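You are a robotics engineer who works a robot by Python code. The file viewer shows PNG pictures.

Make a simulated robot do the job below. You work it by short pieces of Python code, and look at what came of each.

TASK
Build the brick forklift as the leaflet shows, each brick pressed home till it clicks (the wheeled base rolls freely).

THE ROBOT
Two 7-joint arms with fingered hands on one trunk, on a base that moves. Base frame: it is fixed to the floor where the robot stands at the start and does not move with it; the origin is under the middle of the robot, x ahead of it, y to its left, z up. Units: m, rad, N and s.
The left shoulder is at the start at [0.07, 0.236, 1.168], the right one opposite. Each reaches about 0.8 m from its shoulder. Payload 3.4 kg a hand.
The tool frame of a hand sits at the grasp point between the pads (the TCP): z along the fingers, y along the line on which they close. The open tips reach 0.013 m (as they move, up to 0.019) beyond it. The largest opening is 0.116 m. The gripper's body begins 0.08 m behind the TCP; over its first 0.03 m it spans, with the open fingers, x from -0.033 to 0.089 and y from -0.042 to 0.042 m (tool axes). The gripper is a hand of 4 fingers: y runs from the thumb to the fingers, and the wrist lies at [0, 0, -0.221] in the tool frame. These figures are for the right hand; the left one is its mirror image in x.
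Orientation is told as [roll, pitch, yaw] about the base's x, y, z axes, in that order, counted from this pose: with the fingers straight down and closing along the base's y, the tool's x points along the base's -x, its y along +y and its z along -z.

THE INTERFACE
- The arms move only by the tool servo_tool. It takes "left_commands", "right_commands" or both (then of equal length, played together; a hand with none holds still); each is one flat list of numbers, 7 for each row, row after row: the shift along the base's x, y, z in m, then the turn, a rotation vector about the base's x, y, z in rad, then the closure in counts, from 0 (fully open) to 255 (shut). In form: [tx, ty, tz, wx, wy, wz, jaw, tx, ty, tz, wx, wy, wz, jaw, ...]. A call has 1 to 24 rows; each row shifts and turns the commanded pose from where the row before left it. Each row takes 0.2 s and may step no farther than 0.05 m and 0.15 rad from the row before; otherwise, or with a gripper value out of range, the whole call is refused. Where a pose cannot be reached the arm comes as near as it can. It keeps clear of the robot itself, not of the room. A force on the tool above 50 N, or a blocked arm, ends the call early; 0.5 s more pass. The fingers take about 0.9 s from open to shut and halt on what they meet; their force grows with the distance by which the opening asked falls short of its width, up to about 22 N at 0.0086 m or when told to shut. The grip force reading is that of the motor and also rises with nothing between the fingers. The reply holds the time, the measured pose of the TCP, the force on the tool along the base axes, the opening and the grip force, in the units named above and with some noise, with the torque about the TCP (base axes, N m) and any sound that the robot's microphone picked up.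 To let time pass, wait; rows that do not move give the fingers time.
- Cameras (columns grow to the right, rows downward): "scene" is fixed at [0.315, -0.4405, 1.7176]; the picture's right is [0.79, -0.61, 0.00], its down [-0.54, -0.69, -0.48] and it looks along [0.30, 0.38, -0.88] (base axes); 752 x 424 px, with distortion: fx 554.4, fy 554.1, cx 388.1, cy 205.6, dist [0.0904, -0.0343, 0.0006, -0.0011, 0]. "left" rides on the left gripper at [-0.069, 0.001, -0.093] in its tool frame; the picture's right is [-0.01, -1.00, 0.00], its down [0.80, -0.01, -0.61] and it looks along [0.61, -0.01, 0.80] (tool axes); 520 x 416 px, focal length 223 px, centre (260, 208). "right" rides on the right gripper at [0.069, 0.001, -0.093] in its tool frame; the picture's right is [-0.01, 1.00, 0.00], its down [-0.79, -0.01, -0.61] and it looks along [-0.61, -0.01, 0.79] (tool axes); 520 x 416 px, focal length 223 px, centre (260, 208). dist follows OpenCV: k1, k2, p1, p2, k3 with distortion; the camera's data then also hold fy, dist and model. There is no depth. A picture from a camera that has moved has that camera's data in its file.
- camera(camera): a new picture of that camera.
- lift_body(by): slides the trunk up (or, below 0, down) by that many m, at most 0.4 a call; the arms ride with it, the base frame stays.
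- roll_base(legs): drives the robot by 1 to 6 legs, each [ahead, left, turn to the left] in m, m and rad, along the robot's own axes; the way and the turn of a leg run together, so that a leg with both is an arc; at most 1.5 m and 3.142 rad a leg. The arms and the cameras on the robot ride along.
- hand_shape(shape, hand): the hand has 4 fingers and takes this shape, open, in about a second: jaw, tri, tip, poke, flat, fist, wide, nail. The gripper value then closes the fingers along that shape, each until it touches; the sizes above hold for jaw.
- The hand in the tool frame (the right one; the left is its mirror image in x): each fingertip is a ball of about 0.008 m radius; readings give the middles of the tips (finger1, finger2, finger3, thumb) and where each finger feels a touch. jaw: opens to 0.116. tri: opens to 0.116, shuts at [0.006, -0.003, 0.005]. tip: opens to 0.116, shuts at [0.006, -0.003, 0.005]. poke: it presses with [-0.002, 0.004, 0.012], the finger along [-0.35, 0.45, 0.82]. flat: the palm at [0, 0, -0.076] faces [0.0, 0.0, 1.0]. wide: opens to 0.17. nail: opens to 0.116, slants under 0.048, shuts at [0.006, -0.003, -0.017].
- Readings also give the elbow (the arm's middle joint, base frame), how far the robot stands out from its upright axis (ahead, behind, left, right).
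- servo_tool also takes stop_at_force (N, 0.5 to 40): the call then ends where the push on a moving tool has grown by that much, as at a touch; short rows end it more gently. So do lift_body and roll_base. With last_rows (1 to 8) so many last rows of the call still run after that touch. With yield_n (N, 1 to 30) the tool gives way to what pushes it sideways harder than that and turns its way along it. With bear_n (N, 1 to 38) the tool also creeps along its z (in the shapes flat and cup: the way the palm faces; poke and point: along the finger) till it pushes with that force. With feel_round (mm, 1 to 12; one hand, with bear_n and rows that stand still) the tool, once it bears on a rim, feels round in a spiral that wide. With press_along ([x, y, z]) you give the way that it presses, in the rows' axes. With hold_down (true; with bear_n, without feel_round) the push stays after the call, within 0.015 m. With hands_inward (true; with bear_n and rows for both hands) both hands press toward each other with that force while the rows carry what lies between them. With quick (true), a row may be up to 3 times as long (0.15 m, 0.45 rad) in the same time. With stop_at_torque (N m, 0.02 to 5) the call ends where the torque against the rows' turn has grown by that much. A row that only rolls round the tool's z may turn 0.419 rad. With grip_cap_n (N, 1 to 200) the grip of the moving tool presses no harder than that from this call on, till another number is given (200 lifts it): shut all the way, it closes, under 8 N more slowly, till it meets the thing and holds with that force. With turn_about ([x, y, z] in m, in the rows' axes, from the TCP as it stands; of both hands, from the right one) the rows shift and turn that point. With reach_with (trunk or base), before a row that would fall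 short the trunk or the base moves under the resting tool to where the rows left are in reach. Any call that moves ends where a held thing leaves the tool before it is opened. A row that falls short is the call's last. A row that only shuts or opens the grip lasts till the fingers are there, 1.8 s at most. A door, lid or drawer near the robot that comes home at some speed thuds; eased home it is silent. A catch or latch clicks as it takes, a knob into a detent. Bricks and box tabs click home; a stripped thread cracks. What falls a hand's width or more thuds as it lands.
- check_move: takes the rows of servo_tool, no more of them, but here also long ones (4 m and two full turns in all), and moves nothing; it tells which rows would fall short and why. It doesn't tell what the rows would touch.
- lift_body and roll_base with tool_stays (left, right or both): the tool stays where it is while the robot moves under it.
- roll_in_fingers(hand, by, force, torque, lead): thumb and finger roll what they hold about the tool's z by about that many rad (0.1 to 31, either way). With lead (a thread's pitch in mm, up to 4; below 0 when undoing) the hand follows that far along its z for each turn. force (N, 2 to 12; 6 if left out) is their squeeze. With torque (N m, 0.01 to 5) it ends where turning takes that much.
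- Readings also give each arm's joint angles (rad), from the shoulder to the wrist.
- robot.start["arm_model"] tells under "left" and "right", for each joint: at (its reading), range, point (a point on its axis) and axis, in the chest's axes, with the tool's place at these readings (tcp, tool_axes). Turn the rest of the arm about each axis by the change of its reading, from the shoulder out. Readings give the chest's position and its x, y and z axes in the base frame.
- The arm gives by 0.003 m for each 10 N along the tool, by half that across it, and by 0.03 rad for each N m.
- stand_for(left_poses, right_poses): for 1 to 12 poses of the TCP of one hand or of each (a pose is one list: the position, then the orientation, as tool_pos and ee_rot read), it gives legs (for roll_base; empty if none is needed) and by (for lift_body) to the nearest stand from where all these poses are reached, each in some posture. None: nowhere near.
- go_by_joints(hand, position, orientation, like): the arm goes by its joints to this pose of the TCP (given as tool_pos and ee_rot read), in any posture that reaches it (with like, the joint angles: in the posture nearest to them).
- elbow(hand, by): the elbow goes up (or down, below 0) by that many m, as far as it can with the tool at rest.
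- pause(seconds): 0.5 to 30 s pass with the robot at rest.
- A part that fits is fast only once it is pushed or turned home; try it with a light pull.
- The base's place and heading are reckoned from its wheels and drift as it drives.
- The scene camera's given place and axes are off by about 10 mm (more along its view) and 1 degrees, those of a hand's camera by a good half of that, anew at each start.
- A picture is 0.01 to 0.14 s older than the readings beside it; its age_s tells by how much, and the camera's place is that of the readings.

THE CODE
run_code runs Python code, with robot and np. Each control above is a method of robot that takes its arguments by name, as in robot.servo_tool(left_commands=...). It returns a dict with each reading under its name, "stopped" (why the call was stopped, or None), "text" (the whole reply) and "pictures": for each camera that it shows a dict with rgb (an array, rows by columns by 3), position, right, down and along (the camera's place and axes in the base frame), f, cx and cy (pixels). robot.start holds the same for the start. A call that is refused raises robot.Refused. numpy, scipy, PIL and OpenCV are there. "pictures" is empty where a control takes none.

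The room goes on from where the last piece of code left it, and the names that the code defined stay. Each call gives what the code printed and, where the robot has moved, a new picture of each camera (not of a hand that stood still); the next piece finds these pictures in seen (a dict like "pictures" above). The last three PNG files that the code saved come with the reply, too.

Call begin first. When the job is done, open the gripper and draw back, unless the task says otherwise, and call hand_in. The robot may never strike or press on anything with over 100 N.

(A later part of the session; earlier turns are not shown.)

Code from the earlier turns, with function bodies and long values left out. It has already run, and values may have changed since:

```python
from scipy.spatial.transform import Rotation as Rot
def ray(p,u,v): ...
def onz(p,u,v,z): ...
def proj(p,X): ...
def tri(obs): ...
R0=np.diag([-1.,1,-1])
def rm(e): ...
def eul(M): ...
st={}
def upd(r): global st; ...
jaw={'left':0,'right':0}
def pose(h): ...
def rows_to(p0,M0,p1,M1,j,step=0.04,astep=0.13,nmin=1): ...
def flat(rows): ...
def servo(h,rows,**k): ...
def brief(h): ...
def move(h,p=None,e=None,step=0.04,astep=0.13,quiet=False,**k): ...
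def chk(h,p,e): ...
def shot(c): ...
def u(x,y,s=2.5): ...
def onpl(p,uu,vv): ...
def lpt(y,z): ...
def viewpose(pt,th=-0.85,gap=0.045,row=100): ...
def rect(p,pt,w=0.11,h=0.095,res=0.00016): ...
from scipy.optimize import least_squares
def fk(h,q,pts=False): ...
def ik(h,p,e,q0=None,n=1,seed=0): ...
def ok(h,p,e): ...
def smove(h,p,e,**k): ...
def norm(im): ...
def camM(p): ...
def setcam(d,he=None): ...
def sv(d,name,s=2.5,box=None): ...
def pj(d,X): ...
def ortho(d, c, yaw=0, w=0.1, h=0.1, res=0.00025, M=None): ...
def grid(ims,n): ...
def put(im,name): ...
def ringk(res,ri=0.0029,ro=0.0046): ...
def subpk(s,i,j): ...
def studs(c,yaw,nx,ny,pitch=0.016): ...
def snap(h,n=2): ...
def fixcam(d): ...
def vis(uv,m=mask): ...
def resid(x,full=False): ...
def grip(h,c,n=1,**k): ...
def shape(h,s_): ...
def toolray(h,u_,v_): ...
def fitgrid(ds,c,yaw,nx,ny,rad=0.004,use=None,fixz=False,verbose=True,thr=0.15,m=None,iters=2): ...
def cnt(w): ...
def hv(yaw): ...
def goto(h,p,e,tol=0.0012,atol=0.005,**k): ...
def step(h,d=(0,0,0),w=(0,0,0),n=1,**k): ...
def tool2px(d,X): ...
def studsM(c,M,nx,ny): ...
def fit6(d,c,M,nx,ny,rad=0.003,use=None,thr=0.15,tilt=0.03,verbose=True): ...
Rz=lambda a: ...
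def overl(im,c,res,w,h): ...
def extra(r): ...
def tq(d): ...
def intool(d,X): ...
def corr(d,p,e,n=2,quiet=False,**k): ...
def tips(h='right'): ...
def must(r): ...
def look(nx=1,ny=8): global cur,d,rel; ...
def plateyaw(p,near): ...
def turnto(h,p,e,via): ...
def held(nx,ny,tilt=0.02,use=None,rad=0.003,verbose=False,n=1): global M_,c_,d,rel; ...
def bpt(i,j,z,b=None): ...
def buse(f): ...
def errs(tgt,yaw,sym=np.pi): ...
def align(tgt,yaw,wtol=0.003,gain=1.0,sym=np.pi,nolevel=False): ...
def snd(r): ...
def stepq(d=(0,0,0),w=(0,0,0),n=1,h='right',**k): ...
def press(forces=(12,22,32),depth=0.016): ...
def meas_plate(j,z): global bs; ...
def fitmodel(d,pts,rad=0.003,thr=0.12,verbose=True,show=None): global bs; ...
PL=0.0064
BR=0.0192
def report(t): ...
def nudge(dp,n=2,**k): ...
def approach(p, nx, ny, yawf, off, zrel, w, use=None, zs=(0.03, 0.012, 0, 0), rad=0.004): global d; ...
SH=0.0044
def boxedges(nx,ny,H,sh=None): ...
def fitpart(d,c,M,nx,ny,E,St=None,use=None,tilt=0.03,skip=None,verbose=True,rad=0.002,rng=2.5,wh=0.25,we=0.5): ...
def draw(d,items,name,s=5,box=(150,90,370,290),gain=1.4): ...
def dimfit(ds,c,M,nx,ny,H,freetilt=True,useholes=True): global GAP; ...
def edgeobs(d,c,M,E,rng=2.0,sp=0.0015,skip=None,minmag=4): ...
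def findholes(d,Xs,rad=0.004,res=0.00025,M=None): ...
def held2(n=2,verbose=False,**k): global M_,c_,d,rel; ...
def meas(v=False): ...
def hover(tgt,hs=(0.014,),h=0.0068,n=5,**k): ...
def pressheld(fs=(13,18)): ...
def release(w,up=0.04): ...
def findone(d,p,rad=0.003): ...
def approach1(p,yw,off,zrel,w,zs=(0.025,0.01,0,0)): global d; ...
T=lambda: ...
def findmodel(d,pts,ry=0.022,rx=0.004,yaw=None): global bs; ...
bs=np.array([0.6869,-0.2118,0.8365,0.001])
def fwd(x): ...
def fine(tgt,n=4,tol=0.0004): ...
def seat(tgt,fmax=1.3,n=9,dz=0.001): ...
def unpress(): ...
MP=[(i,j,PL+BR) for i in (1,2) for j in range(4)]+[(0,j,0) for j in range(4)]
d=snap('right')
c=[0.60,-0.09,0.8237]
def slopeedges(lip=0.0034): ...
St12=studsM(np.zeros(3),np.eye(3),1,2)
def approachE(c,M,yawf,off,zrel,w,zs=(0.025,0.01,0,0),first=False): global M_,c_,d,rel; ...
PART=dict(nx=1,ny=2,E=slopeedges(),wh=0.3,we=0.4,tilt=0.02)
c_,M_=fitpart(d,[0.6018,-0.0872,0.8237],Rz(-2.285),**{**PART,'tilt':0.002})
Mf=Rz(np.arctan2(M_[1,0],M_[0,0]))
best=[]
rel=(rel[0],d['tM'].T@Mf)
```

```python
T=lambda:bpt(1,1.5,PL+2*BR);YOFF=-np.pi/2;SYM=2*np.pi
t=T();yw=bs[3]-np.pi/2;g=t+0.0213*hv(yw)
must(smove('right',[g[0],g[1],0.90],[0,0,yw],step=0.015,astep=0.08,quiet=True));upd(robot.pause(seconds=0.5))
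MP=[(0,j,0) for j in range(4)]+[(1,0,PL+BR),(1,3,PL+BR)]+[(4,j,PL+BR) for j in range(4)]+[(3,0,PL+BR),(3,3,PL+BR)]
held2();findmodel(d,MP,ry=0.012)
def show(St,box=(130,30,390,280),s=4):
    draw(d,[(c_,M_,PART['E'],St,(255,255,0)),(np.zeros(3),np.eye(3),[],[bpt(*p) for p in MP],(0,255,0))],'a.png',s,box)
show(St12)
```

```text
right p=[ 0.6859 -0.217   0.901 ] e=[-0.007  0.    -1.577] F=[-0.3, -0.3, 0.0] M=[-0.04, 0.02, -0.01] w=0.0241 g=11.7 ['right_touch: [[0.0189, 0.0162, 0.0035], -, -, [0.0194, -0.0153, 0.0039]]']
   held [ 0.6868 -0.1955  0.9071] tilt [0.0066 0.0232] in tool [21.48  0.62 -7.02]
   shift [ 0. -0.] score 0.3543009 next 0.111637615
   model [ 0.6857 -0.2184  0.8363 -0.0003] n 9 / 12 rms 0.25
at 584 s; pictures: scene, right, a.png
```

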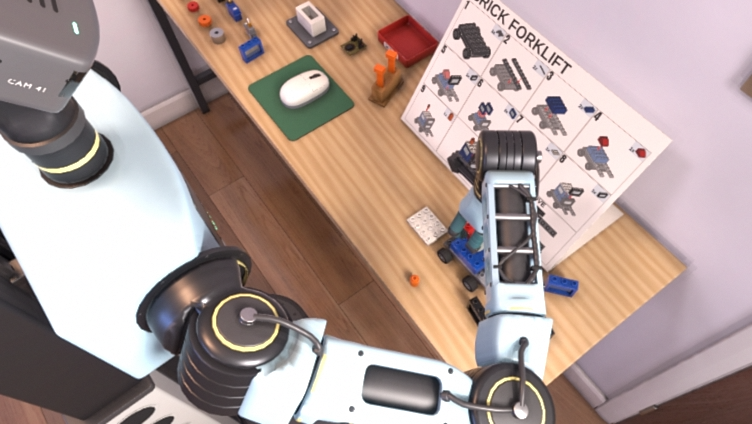

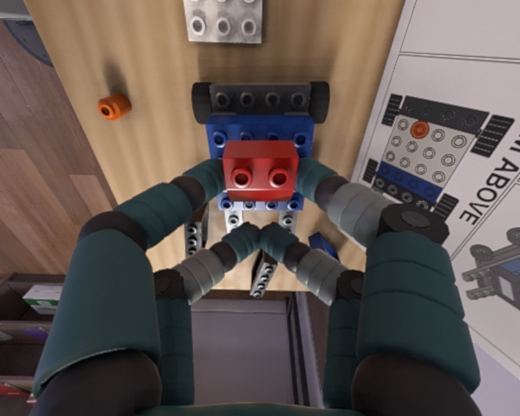

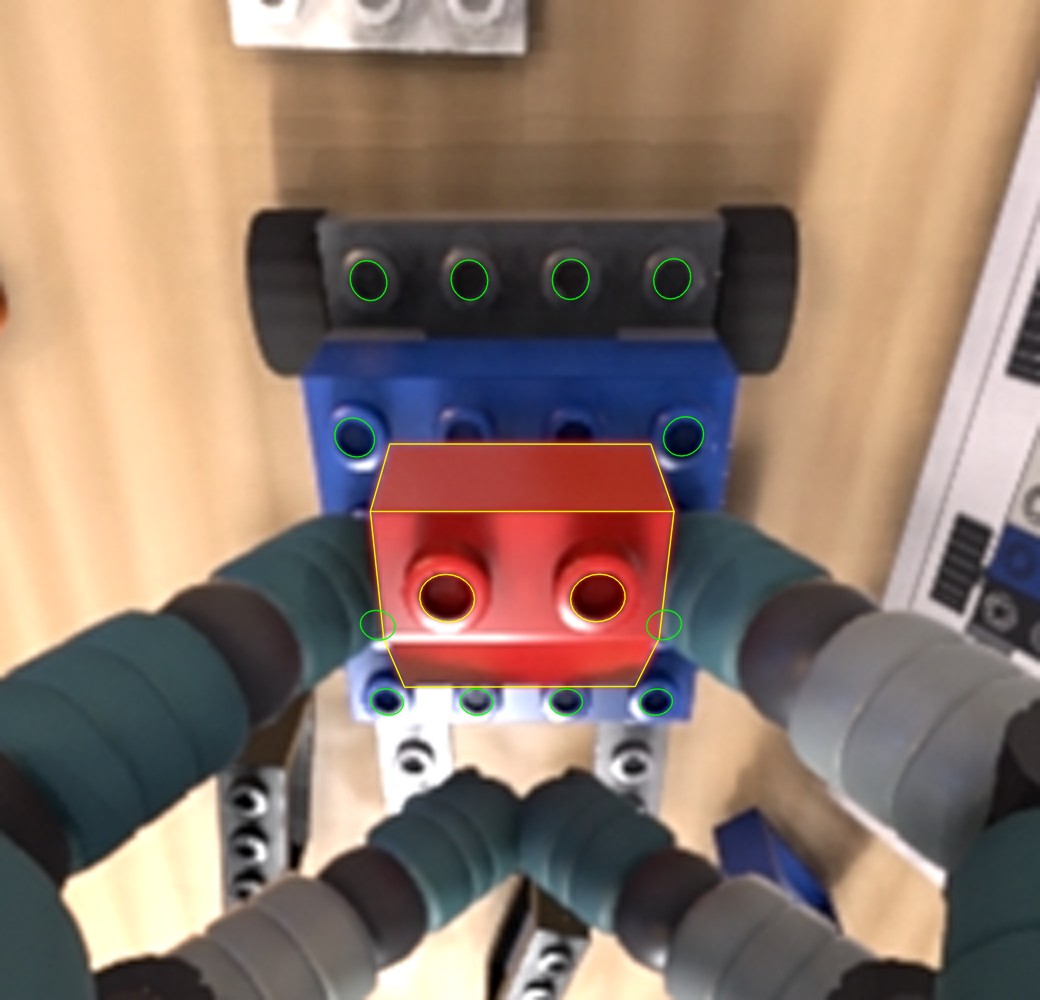

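```python
HB=BR+SH
def errs(tgt,yaw,sym=np.pi):
    y0=np.arctan2(M_[1,0],M_[0,0]);yy=yaw+sym*np.round((y0-yaw)/sym)
    w=Rot.from_matrix(Rz(yy)@M_.T).as_rotvec();return (tgt-[0,0,HB])-(c_-M_[:,2]*HB),w
def align(tgt,yaw,wtol=0.003,gain=1.0,sym=None,nolevel=False):
    e,w=errs(tgt,yaw,SYM)
    if nolevel: w[:2]=0
    w=np.where(np.abs(w)>wtol,w,0)*gain
    dp=e-(Rot.from_rotvec(w).as_matrix()-np.eye(3))@(c_-M_[:,2]*HB-tq(d))
    n=max(2,int(np.ceil(np.linalg.norm(dp)/0.005)),int(np.ceil(np.linalg.norm(w)/0.05)))
    must(servo('right',[list(dp/n)+list(w/n)+[jaw['right']]]*n));upd(robot.pause(seconds=0.5))
MP=MP[:10]
meas();report(T());align(T()+[0,0,0.012],bs[3]+YOFF,gain=0.8,wtol=0.006)
meas();report(T());align(T()+[0,0,0.0068],bs[3]+YOFF,wtol=0.015)
meas(True);report(T())
fine(lambda:T()+[0,0,0.0062])
seat(T,fmax=2.5)
show(St12)
```

```text
held [ 0.6868 -0.1955  0.907 ] tilt [0.0068 0.0228] in tool [21.46  0.62 -6.99]
   model [ 0.6857 -0.2184  0.8363 -0.0003] n 9 / 10 rms 0.25
ERR mm [ -0.5    0.96 -25.99] mrad [ -6.7 -22.8  12.7]
   held [ 0.686  -0.1932  0.8934] tilt [ 0.0078 -0.0034] in tool [21.43  0.56 -6.95]
   model [ 0.686  -0.2174  0.8367  0.0018] n 9 / 10 rms 0.22
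ERR mm [ -0.06  -0.36 -11.88] mrad [-7.8  3.4 -7.5]
   holes 2 0.28 edges {'lip': (17, -0.25), 'rb': (21, 0.14), 'rt': (19, -0.21), 's-1': (11, 0.1), 's1': (13, -0.13), 't-1': (10, 0.34), 't1': (10, -0.28), 'v-1': (12, 0.2), 'v1': (12, -0.02)}
   held [ 0.6858 -0.1954  0.8885] tilt [ 0.0088 -0.0027] in tool [21.42  0.57 -6.94]
   model [ 0.686  -0.2187  0.8371 -0.    ] n 10 / 10 rms 0.26
ERR mm [ 0.18  0.53 -6.64] mrad [ -8.8   2.8 -10.8]
F [-0.1  -0.27  0.41] M [-0.01, -0.03, 0.01] [] []
   held [ 0.685  -0.1927  0.8883] tilt [ 0.009  -0.0107] in tool [21.33 -0.04 -6.71]
   model [ 0.6857 -0.2171  0.8375  0.0003] n 7 / 10 rms 0.17
ERR mm [ 0.41 -0.63 -6.  ] mrad [-9.  10.7 -6.7]
F [ 0.01  0.21 -0.03] M [0.03, -0.04, 0.01] [] []
   held [ 0.6852 -0.193   0.8878] tilt [ 0.0099 -0.0194] in tool [21.3  -0.26 -6.63]
   model [ 0.6856 -0.2172  0.8373 -0.0013] n 7 / 10 rms 0.22
ERR mm [ 0.01 -0.45 -5.68] mrad [ -9.8  19.5 -11.1]
F [ 0.   -0.39  0.31] M [0.01, -0.02, 0.02] [] []
   held [ 0.6848 -0.195   0.8879] tilt [ 0.0108 -0.021 ] in tool [21.38 -0.28 -6.81]
   model [ 0.6855 -0.2182  0.8369  0.0003] n 9 / 10 rms 0.24
ERR mm [ 0.23  0.52 -6.23] mrad [-10.6  21.  -11.5]
F [ 0.    0.01 -0.1 ] M [0.03, 0.01, -0.01] [] []
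   held [ 0.6853 -0.1949  0.8886] tilt [ 0.0114 -0.0215] in tool [21.36 -0.28 -6.79]
   model [ 0.6856 -0.2179  0.8371  0.0003] n 8 / 10 rms 0.21
ERR mm [-0.15  0.7  -6.72] mrad [-11.3  21.6 -11.7]
F [-0.49  0.14 -0.14] M [0.0, 0.02, 0.02] [] []
   held [ 0.6861 -0.1936  0.887 ] tilt [ 0.0099 -0.0216] in tool [21.41 -0.3  -6.87]
   model [ 0.686  -0.2174  0.8365 -0.0009] n 8 / 10 rms 0.21
ERR mm [-0.58 -0.01 -5.69] mrad [ -9.8  21.7 -12.6]
F [-0.35  0.25 -0.04] M [0.01, 0.02, -0.02] [] []
   held [ 0.6841 -0.1941  0.8862] tilt [ 0.0119 -0.0175] in tool [21.33 -0.26 -6.72]
   model [ 0.685  -0.2175  0.8364 -0.002 ] n 7 / 10 rms 0.21
ERR mm [ 0.52  0.36 -5.09] mrad [-11.8  17.6 -11.8]
F [ 0.05 -0.26  0.05] M [0.0, 0.01, 0.0] [] []
   held [ 0.686  -0.1942  0.8859] tilt [ 0.009  -0.0187] in tool [21.36 -0.27 -6.77]
   model [ 0.686  -0.2181  0.8366 -0.0008] n 7 / 10 rms 0.12
ERR mm [-0.45 -0.14 -4.49] mrad [ -8.9  18.7 -10.9]
F [-0.18 -0.09  0.51] M [0.03, 0.0, 0.02] [] []
   held [ 0.6859 -0.1939  0.8851] tilt [ 0.008  -0.0172] in tool [21.39 -0.25 -6.85]
   model [ 0.6853 -0.2176  0.837  -0.0011] n 7 / 10 rms 0.14
ERR mm [-0.94  0.09 -3.32] mrad [ -7.9  17.2 -10.4]
F [ 0.15  0.27 -0.01] M [0.01, -0.03, -0.05] [] []
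   held [ 0.6849 -0.1953  0.8849] tilt [ 0.0119 -0.019 ] in tool [21.33 -0.26 -6.74]
   model [ 0.6854 -0.2179  0.8371 -0.0003] n 7 / 10 rms 0.15
ERR mm [-0.01  1.18 -2.96] mrad [-11.8  19.   -7.6]
F [-0.4   0.16 -0.07] M [-0.03, 0.0, 0.0] [] []
   held [ 0.6855 -0.1935  0.8853] tilt [ 0.0087 -0.0187] in tool [21.36 -0.31 -6.75]
   model [ 0.6858 -0.2171  0.837   0.0044] n 6 / 10 rms 0.13
ERR mm [-0.28  0.14 -3.45] mrad [-8.6 18.7 -3.3]
F [-0.25 -0.4   2.88] M [0.02, 0.03, 0.03] [] []
   held [ 0.6852 -0.1941  0.8848] tilt [ 0.0064 -0.0147] in tool [21.49 -0.35 -7.07]
   model [ 0.6862 -0.2183  0.8369  0.0034] n 6 / 10 rms 0.15
ERR mm [ 0.5  -0.32 -3.17] mrad [-6.4 14.8 -6.5]
at 600 s; pictures: scene, right, a.png
```

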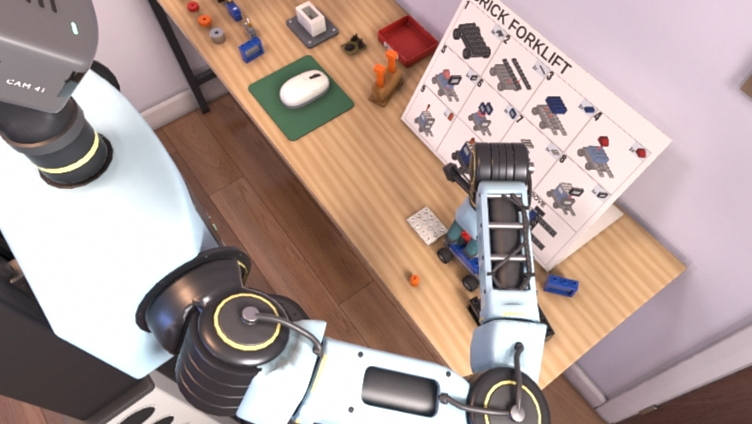

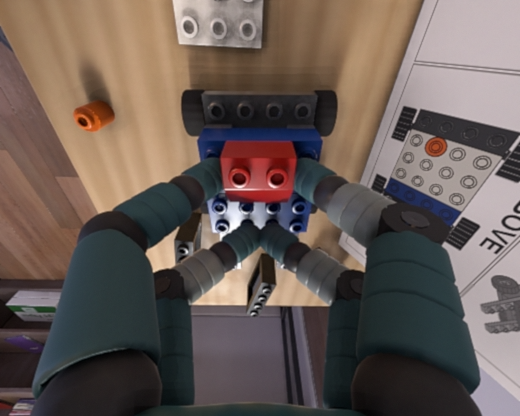

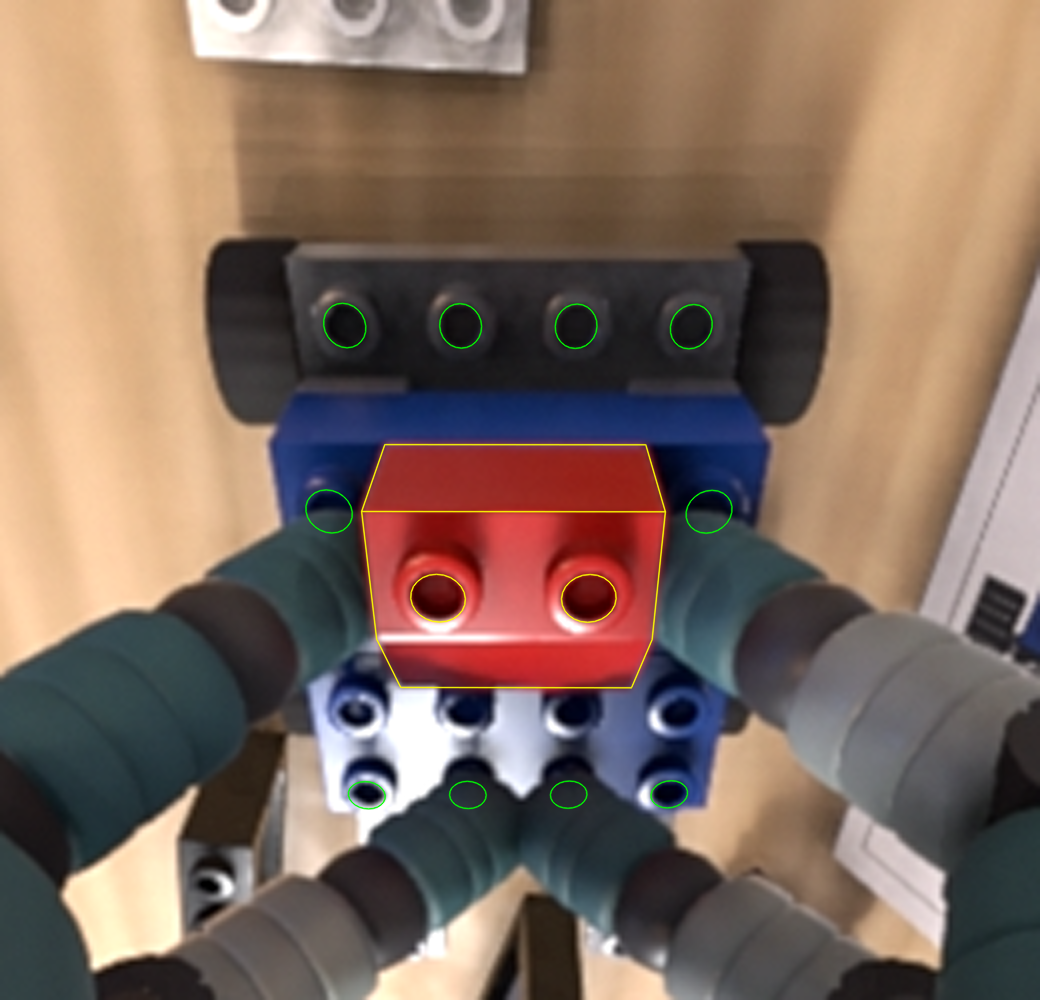

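```python
z0=rel[0][2];ck=pressheld((7,12));print(ck,extra(upd(robot.pause(seconds=0.5))))
```

```text
right p=[ 0.6865 -0.2148  0.8771] e=[ 0.015  0.005 -1.562] F=[-1.2, -0.4, 7.6] M=[0.1, 0.02, 0.0] w=0.0237 g=11.8 ['right_mean force: [-0.71, -0.19, 5.52]']
   held [ 0.6853 -0.1931  0.885 ] tilt [-0.0076 -0.0149] in tool [21.58 -0.32 -7.34]
   model [ 0.6861 -0.2173  0.8373  0.0048] n 6 / 10 rms 0.19
ERR mm [ 0.38  0.05 -2.91] mrad [ 7.7 14.9 -0.7]
right p=[ 0.6859 -0.2145  0.8754] e=[ 0.021  0.009 -1.563] F=[0.0, 0.2, 11.1] M=[0.2, 0.02, 0.03] w=0.0233 g=11.4 ['right_mean force: [-0.04, 0.05, 10.47]']
   held [ 0.6848 -0.1922  0.8848] tilt [ 0.0031 -0.004 ] in tool [21.62  0.17 -8.31]
   model [ 0.6855 -0.2163  0.8369  0.0028] n 6 / 10 rms 0.2
ERR mm [ 0.53 -0.19 -3.1 ] mrad [-3.1  4.  -3.7]
False ['right_mean force: [0.05, 0.29, 11.8]', 'right_touch: [[0.0186, 0.0155, 0.0047], -, -, [0.0185, -0.0159, 0.0041]]']
at 604 s; pictures: scene
```

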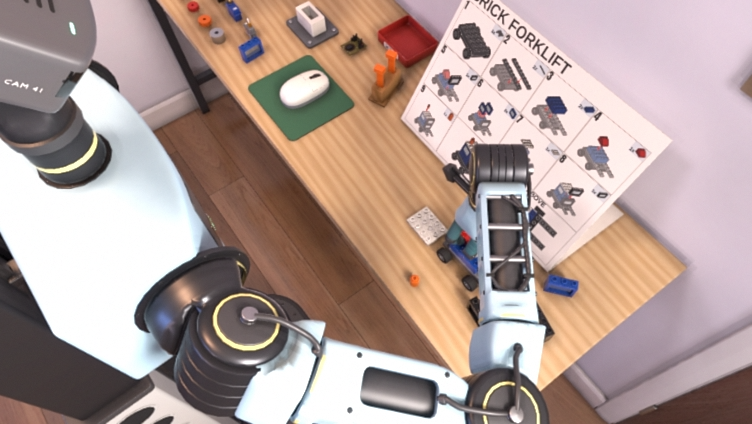

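```python
def release(w,up=0.04):
    for k in range(3):
        upd(robot.pause(seconds=0.5));F=st['right_mean force'][2]
        if F<1.5: break
        stepq([0,0,min(0.007,(F-0.7)*0.0003)],n=4)
    if jaw['right']>0: stepq(n=4,grip_cap_n=2)
    grip('right',cnt(w),3,grip_cap_n=200)
    must(stepq([0,0,up],n=int(up/0.005)))
release(0.042,0.03)
d=snap('right');MP=[(0,j,0) for j in range(4)]+[(1,0,PL+BR),(1,3,PL+BR)];findmodel(d,MP,ry=0.012)
c_,M_=fitpart(d,T()+[0,0,0.003],Rz(bs[3]+YOFF),**PART);report(T());show(St12)
```

```text
right p=[ 0.686  -0.2158  0.8765] e=[ 0.016  0.005 -1.562] F=[-1.1, -0.6, 6.6] M=[0.11, 0.06, 0.03] w=0.0234 g=11.4 []
right p=[ 0.6871 -0.2157  0.877 ] e=[ 0.017  0.002 -1.563] F=[0.0, 0.4, 1.1] M=[0.02, 0.01, -0.02] w=0.0236 g=11.3 []
right p=[ 0.6871 -0.2156  0.877 ] e=[ 0.017  0.    -1.563] F=[-0.4, -0.6, 1.7] M=[0.05, 0.0, 0.06] w=0.0234 g=11.0 []
right p=[ 0.6872 -0.2156  0.8772] e=[ 0.017  0.002 -1.563] F=[-0.2, 0.0, 2.4] M=[0.05, 0.02, 0.0] w=0.0247 g=1.6 ['right_mean force: [-0.04, -0.19, 2.03]']
right p=[ 0.6851 -0.215   0.9084] e=[ 0.019  0.    -1.563] F=[0.4, -0.3, 0.8] M=[0.02, 0.01, 0.01] w=0.0416 g=0.1 []
   shift [ 0.4 -1.2] score 0.4 next 0.12150029
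   model [ 0.6855 -0.2176  0.8373 -0.0007] n 6 / 6 rms 0.2
   holes 2 0.25 edges {'lip': (21, -0.18), 'rb': (21, 0.2), 'rt': (12, -0.22), 's-1': (13, 0.01), 's1': (13, -0.01), 't-1': (10, 0.19), 't1': (10, -0.18), 'v-1': (12, -0.07), 'v1': (12, 0.0)}
ERR mm [ 0.19 -0.43 -3.14] mrad [-3.9 -4.6 -4.9]
at 613 s; pictures: scene, right, a.png
```

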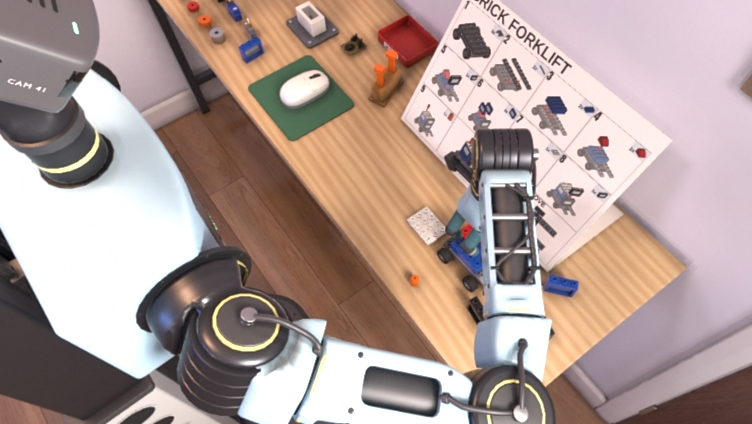

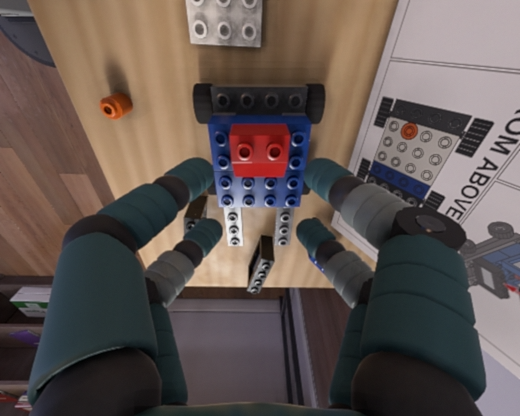

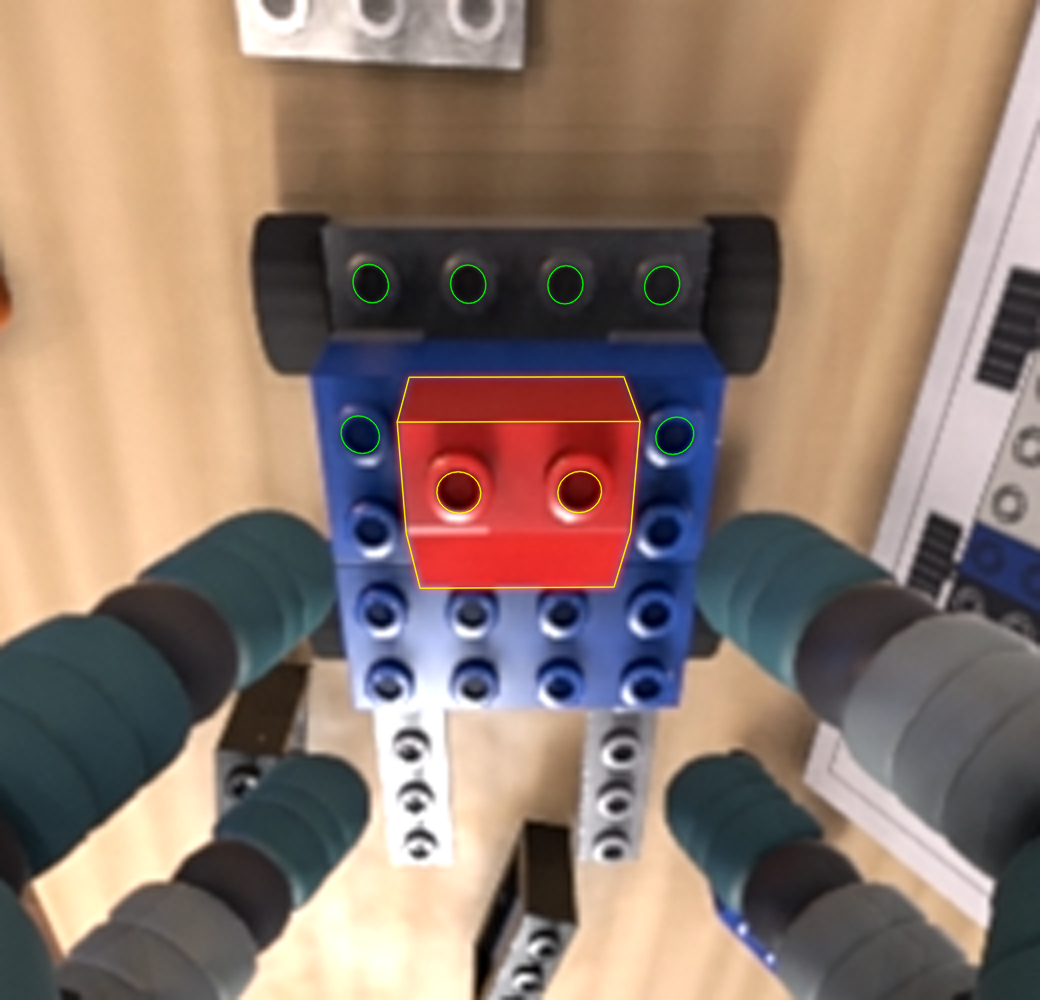

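```python
grip('right',255,1,grip_cap_n=200)
yw=bs[3]-np.pi/2
for z in (0.904,0.902):
    d=snap('right');fitmodel(d,MP);g=bpt(1.15,1.5,0)+0.019*hv(yw);corr(d,[g[0],g[1],z],[0,0,yw])
d=snap('right');fitmodel(d,MP);print(intool(d,bpt(1,1.5,PL+2*BR+0.003))*1000)
r=press((10,17,24),0.012)
d=snap('right');fitmodel(d,MP);print(intool(d,bpt(1,1.5,PL+2*BR))*1000)
```

```text
model [ 0.6854 -0.2178  0.837  -0.0006] n 6 / 6 rms 0.2
corr [ 0.0017 -0.675  -2.7482] [-0.0604 16.9999 -8.4866] right p=[ 0.6861 -0.2163  0.9049] e=[ 0.003 -0.001 -1.57 ] F=[0.0, 0.0, 0.8] M=[-0.01, 0.01, 0.02] w=0.0005 g=21.9
   model [ 0.6856 -0.218   0.8368  0.0026] n 6 / 6 rms 0.23
corr [-0.1302  0.7431 -2.4832] [ 0.9998  3.0001 -1.4883] right p=[ 0.6865 -0.215   0.9027] e=[-0.004  0.003 -1.571] F=[0.2, 0.2, -0.3] M=[0.02, -0.02, -0.01] w=0.0005 g=22.0
   model [ 0.6859 -0.2184  0.8377  0.0009] n 6 / 6 rms 0.23
[20.4435 -0.2131 17.56  ]
STOPPED stopped in row 10 (right hand): the force on the tool changed by as much as was asked; the commanded pose now lies on the row's line, as far along as the tool got
right p=[ 0.6858 -0.2149  0.8949] e=[-0.004  0.003 -1.571] F=[-0.7, -0.9, 1.7] M=[0.01, -0.01, 0.04] w=0.0005 g=22.2 []
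right p=[ 0.6847 -0.2133  0.8935] e=[-0.001  0.01  -1.57 ] F=[-1.6, -0.2, 10.0] M=[0.19, 0.04, 0.05] w=0.0007 g=21.7 ['right_mean force: [-1.24, 0.09, 8.31]']
right p=[ 0.6847 -0.2129  0.8933] e=[ 0.002  0.014 -1.57 ] F=[0.6, 0.0, 15.9] M=[0.26, -0.02, 0.01] w=0.0008 g=22.2 ['right_mean force: [0.19, -0.27, 15.5]']
right p=[ 0.686  -0.2128  0.893 ] e=[ 0.002  0.018 -1.568] F=[-0.1, 1.0, 24.2] M=[0.48, 0.01, 0.02] w=0.0017 g=21.7 ['right_mean force: [-0.71, -0.18, 22.26]']
   model [ 0.6858 -0.2182  0.8369  0.005 ] n 6 / 6 rms 0.17
[17.8297  0.1931 11.3201]
at 626 s; pictures: scene, right
```

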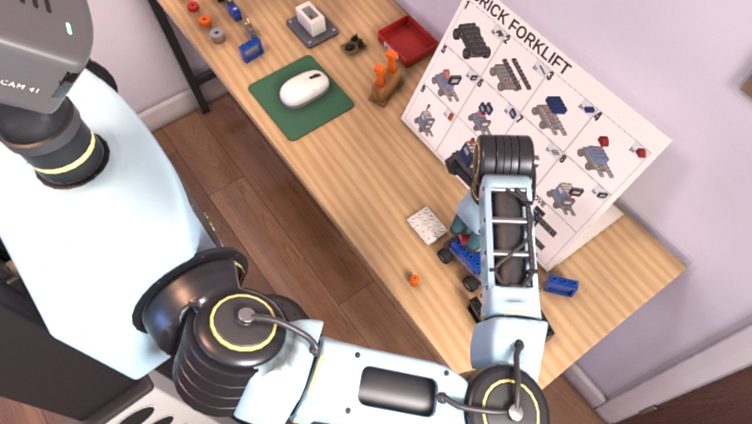

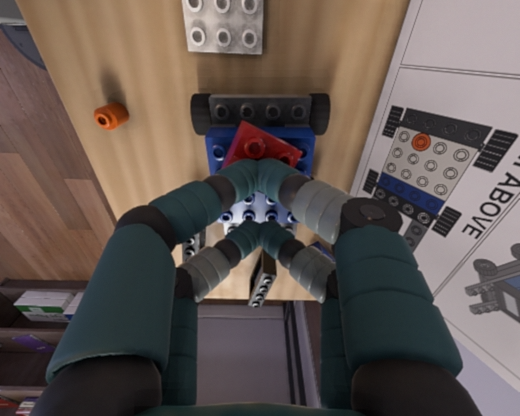

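```python
unpress()
grip('right',cnt(0.06))
upd(robot.pause(seconds=0.5))
d=snap('right');findmodel(d,MP[:4],ry=0.012)
sv(d,'a.png',6,(170,50,350,250))
c=bpt(1.5,1.5,PL+2*BR+SH)
put(overl(ortho(d,c,w=0.09,h=0.09,res=0.0001)[0]*1.3,c,0.0001,0.09,0.09),'b.png');print(c)
```

```text
right p=[ 0.6844 -0.2164  0.8938] e=[-0.001 -0.003 -1.58 ] F=[0.2, 0.9, 2.7] M=[0.06, -0.01, -0.03] w=0.0017 g=21.8 []
STOPPED stopped in row 3 (right hand): the held thing left the tool; the commanded pose is now the measured one
right p=[ 0.686  -0.2147  0.8973] e=[-0.001 -0.003 -1.579] F=[-0.2, -0.5, -1.1] M=[-0.02, 0.02, 0.01] w=0.0017 g=21.8 []
Traceback (most recent call last):
  File "code84", line 2, in <module>
    unpress()
    ~~~~~~~^^
  File "code75", line 7, in unpress
    must(stepq([0,0,0.025],n=5))
    ~~~~^^^^^^^^^^^^^^^^^^^^^^^^
  File "code39", line 3, in must
    if r['stopped']: raise RuntimeError('stopped: '+r['stopped'])
                     ^^^^^^^^^^^^^^^^^^^^^^^^^^^^^^^^^^^^^^^^^^^^
RuntimeError: stopped: stopped in row 3 (right hand): the held thing left the tool; the commanded pose is now the measured one
at 629 s; pictures: scene, right
```

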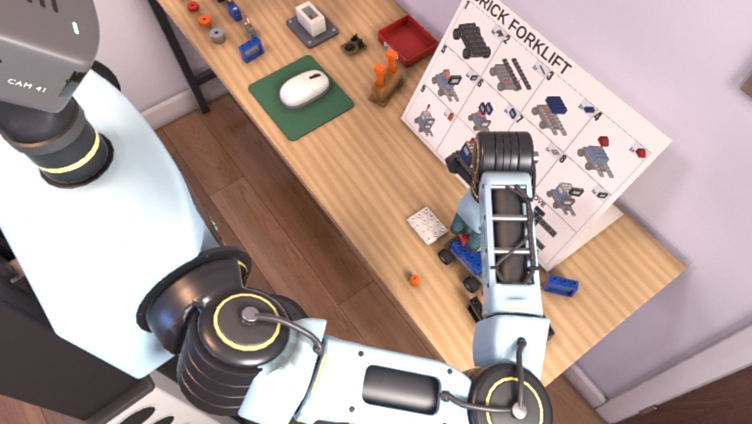

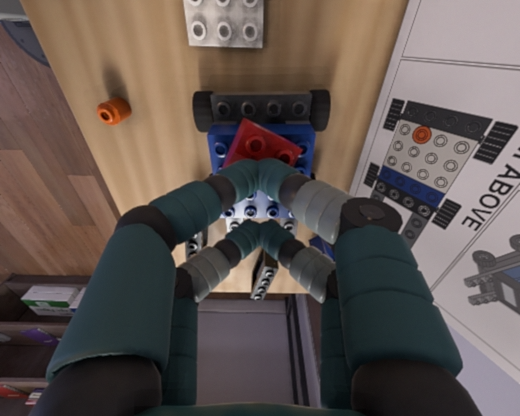

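```python
stepq([0,0,0.018],n=5)
grip('right',cnt(0.06))
upd(robot.pause(seconds=0.5))
d=snap('right');findmodel(d,MP[:4]+[(4,j,PL+BR) for j in range(4)],ry=0.012)
sv(d,'a.png',6,(170,50,350,250))
c=bpt(1.5,1.5,PL+2*BR+SH)
put(overl(ortho(d,c,w=0.09,h=0.09,res=0.0001)[0]*1.3,c,0.0001,0.09,0.09),'b.png');print(c)
```

```text
right p=[ 0.6863 -0.215   0.9144] e=[-0.001 -0.003 -1.579] F=[0.5, 0.6, -0.7] M=[-0.01, 0.02, 0.02] w=0.0017 g=21.4 []
   shift [ 0.4 -1.2] score 0.39905795 next 0.20171328
   model [ 0.6859 -0.2198  0.8364  0.0037] n 8 / 8 rms 0.23
[ 0.6858 -0.2038  0.8856]
at 632 s; pictures: scene, right, a.png, b.png
```

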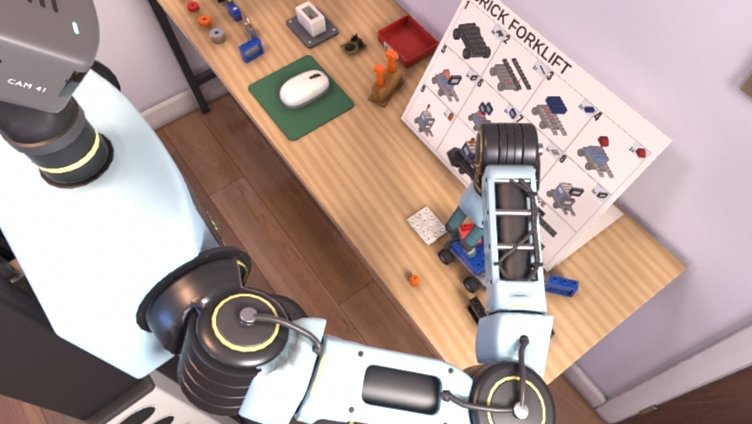

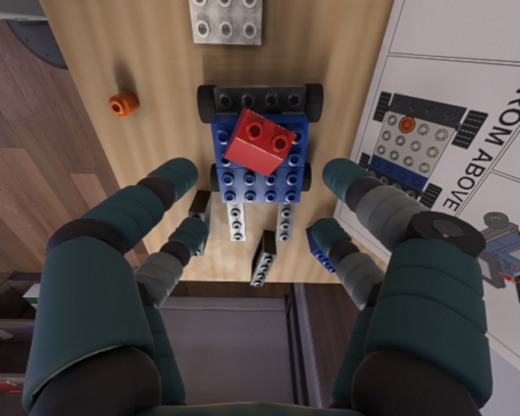

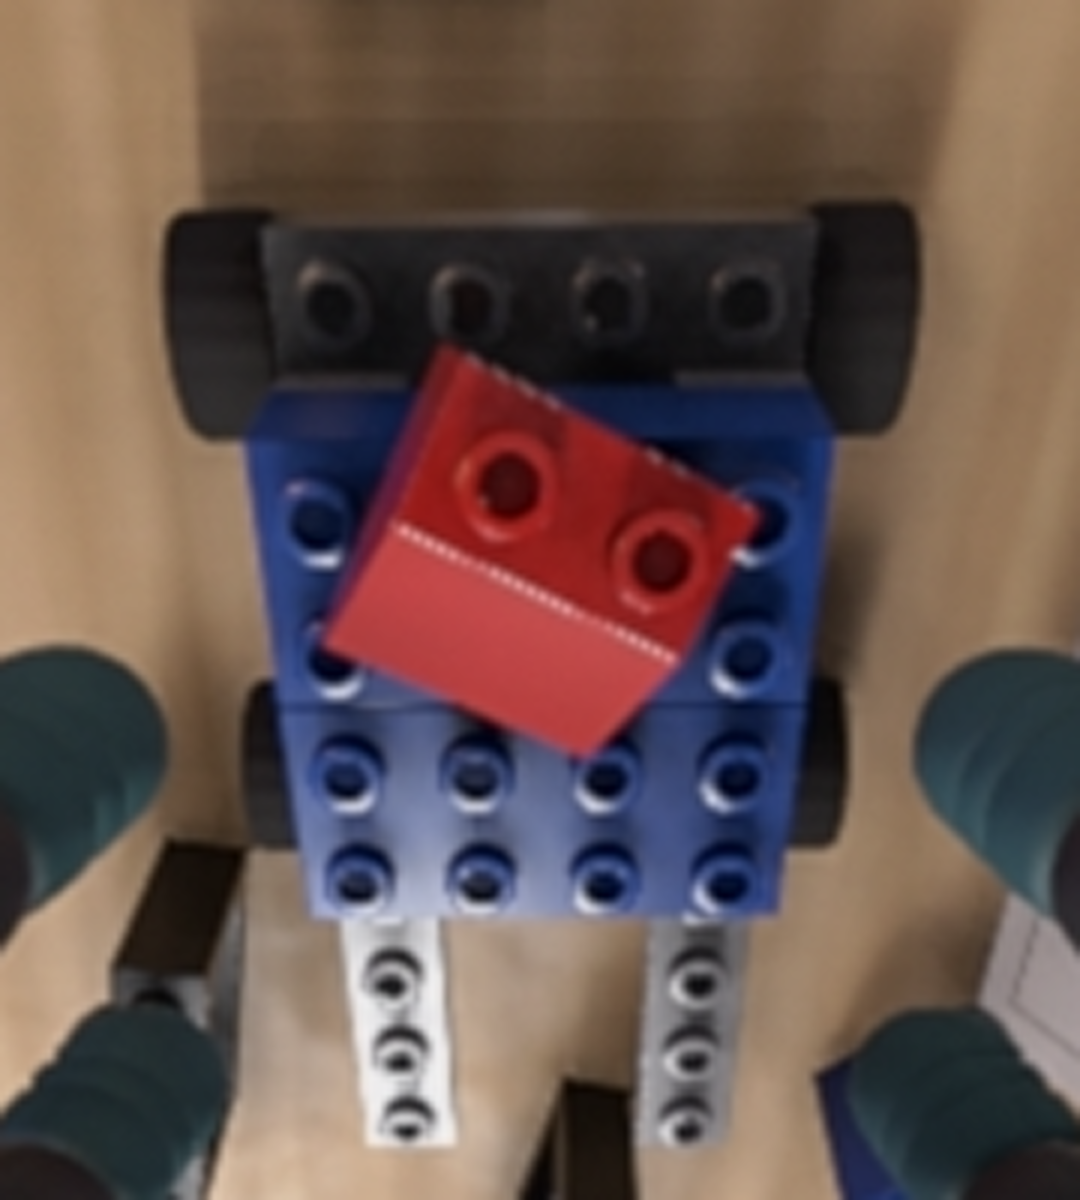

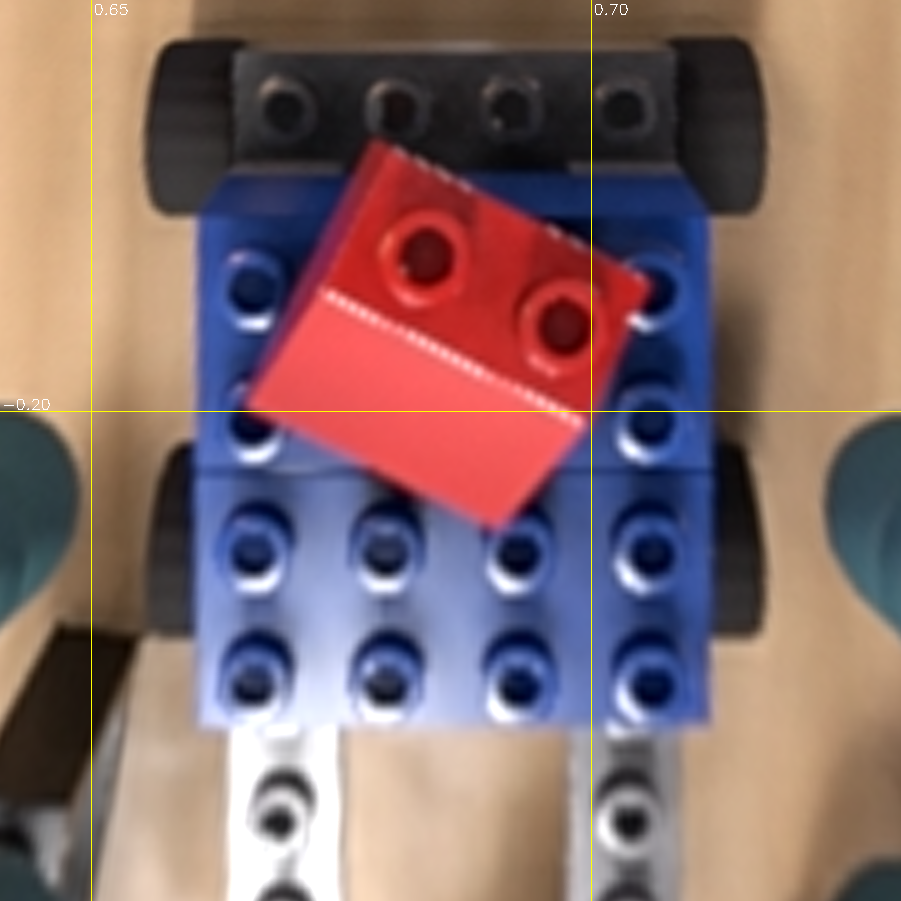

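```python
V=lambda *x:np.array(x,float)
t_=-SH;u_=-SH-BR
pts3=np.array([[0,-0.008,0],[0,0.008,0],[-0.0079,-0.0159,t_],[-0.0079,0.0159,t_],[0.0239,-0.0159,u_+0.0064],[0.0239,0.0159,u_+0.0064],[0.0079,-0.0159,t_],[0.0079,0.0159,t_]])
px=np.array([[510,487],[662,562],[452,348],[764,512],[322,645],[582,762],[392,522],[682,662]],float);px=(px+0.5)/6-0.5+[170,50]
s=least_squares(lambda x:(pj(d,x[:3]+pts3@Rot.from_euler('xyz',x[3:]).as_matrix().T)-px).ravel(),[0.69,-0.188,0.885,0,-0.2,-2.04],x_scale=[.001]*3+[.05]*3)
print(s.x,s.fun.std())
c_,M_=fitpart(d,s.x[:3],Rot.from_euler('xyz',s.x[3:]).as_matrix(),**{**PART,'tilt':0.1})
print(c_,Rot.from_matrix(M_).as_euler('xyz'))
for q in [(-0.0079,-0.0159),(-0.0079,0.0159),(0.0239,-0.0159),(0.0239,0.0159)]:
    X=c_+M_@V(*q,u_);print(q,(X-bpt(1,1.5,PL+BR-SH))*1000)
MP=MP[:4];show(St12,(170,50,350,250),5)
```

```text
[ 0.6904 -0.1881  0.8851 -0.0681 -0.2296 -2.0453] 0.47775779456881695
   holes 2 0.46 edges {'lip': (21, -0.02), 'rt': (21, 0.22), 's-1': (13, 0.14), 's1': (13, -0.08), 't-1': (10, -0.11), 't1': (10, 0.02), 'v-1': (12, 0.03)}
[ 0.6906 -0.1889  0.8826] [-0.0727 -0.2418 -2.0422]
(-0.0079, -0.0159) [-9.8216 16.9918  1.3828]
(-0.0079, 0.0159) [18.1836  2.0949 -0.8599]
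(0.0239, -0.0159) [-23.8436 -10.5152   8.9979]
(0.0239, 0.0159) [  4.1616 -25.4121   6.7552]
at 632 s; pictures: a.png
```

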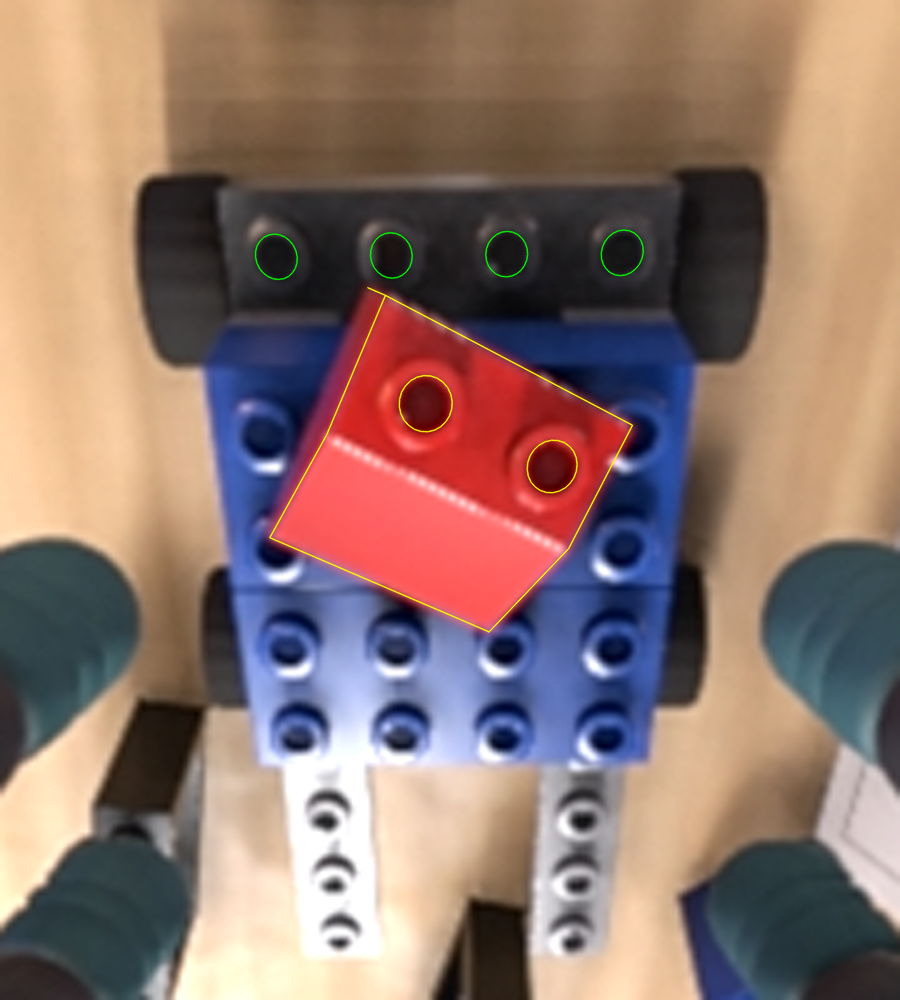

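```python
def corrM(d,p,M,n=2):
    dp=np.array(p)-tq(d);w=Rot.from_matrix(M@d['tM'].T).as_rotvec()
    n=max(n,int(np.ceil(np.linalg.norm(dp)/0.005)),int(np.ceil(np.linalg.norm(w)/0.08)))
    must(servo('right',[list(dp/n)+list(w/n)+[jaw['right']]]*n));upd(robot.pause(seconds=0.5))
jaw['right']=cnt(0.046)
for z in (0.035,0.015,0.0,0.0):
    Mh=M_@R0;g=c_-Mh@V(0.026,0,-0.0052+z)
    corrM(d,g,Mh);d=snap('right')
    c_,M_=fitpart(d,c_,M_,**{**PART,'tilt':0.03});print(c_,Rot.from_matrix(M_).as_euler('xyz'),intool(d,c_)*1000,st['right_mean force'])
rel=(intool(d,c_),d['tM'].T@M_)
show(St12,(170,80,350,280),5)
```

```text
holes 2 0.19 edges {'lip': (21, 0.02), 'rb': (21, 0.07), 'rt': (19, -0.04), 's-1': (13, 0.02), 's1': (13, -0.01), 't-1': (10, -0.09), 't1': (9, 0.08), 'v-1': (12, -0.07), 'v1': (12, 0.21)}
[ 0.6909 -0.1896  0.883 ] [-0.0641 -0.2252 -2.0461] [25.33    1.1298 29.2185] [-0.19, 0.08, 0.28]
   holes 2 0.07 edges {'lip': (19, -0.04), 'rb': (21, 0.12), 'rt': (20, 0.02), 's-1': (11, 0.14), 's1': (12, -0.06), 't-1': (10, -0.1), 't1': (8, 0.02), 'v-1': (12, -0.12), 'v1': (12, 0.24)}
[ 0.6896 -0.1901  0.8834] [-0.0676 -0.2286 -2.0465] [26.2267 -0.3476  9.7371] [-0.13, -0.08, 0.08]
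   holes 2 0.29 edges {'lip': (19, -0.16), 'rb': (21, 0.11), 'rt': (21, -0.06), 's-1': (13, 0.18), 's1': (13, -0.11), 't-1': (10, -0.0), 't1': (10, -0.06), 'v-1': (12, 0.01), 'v1': (12, 0.02)}
[ 0.6902 -0.1899  0.8833] [-0.067  -0.2248 -2.0445] [25.1884 -0.0988 -4.3242] [0.45, -0.13, 0.27]
   holes 2 0.22 edges {'lip': (20, -0.14), 'rb': (21, 0.16), 'rt': (21, -0.04), 's-1': (13, 0.14), 's1': (13, -0.14), 't-1': (10, 0.01), 't1': (10, -0.03), 'v-1': (12, -0.09), 'v1': (9, 0.04)}
[ 0.6901 -0.1897  0.8836] [-0.0694 -0.2277 -2.0452] [26.4089  0.605  -5.278 ] [-0.23, -0.05, 0.14]
at 640 s; pictures: scene, right, a.png
```

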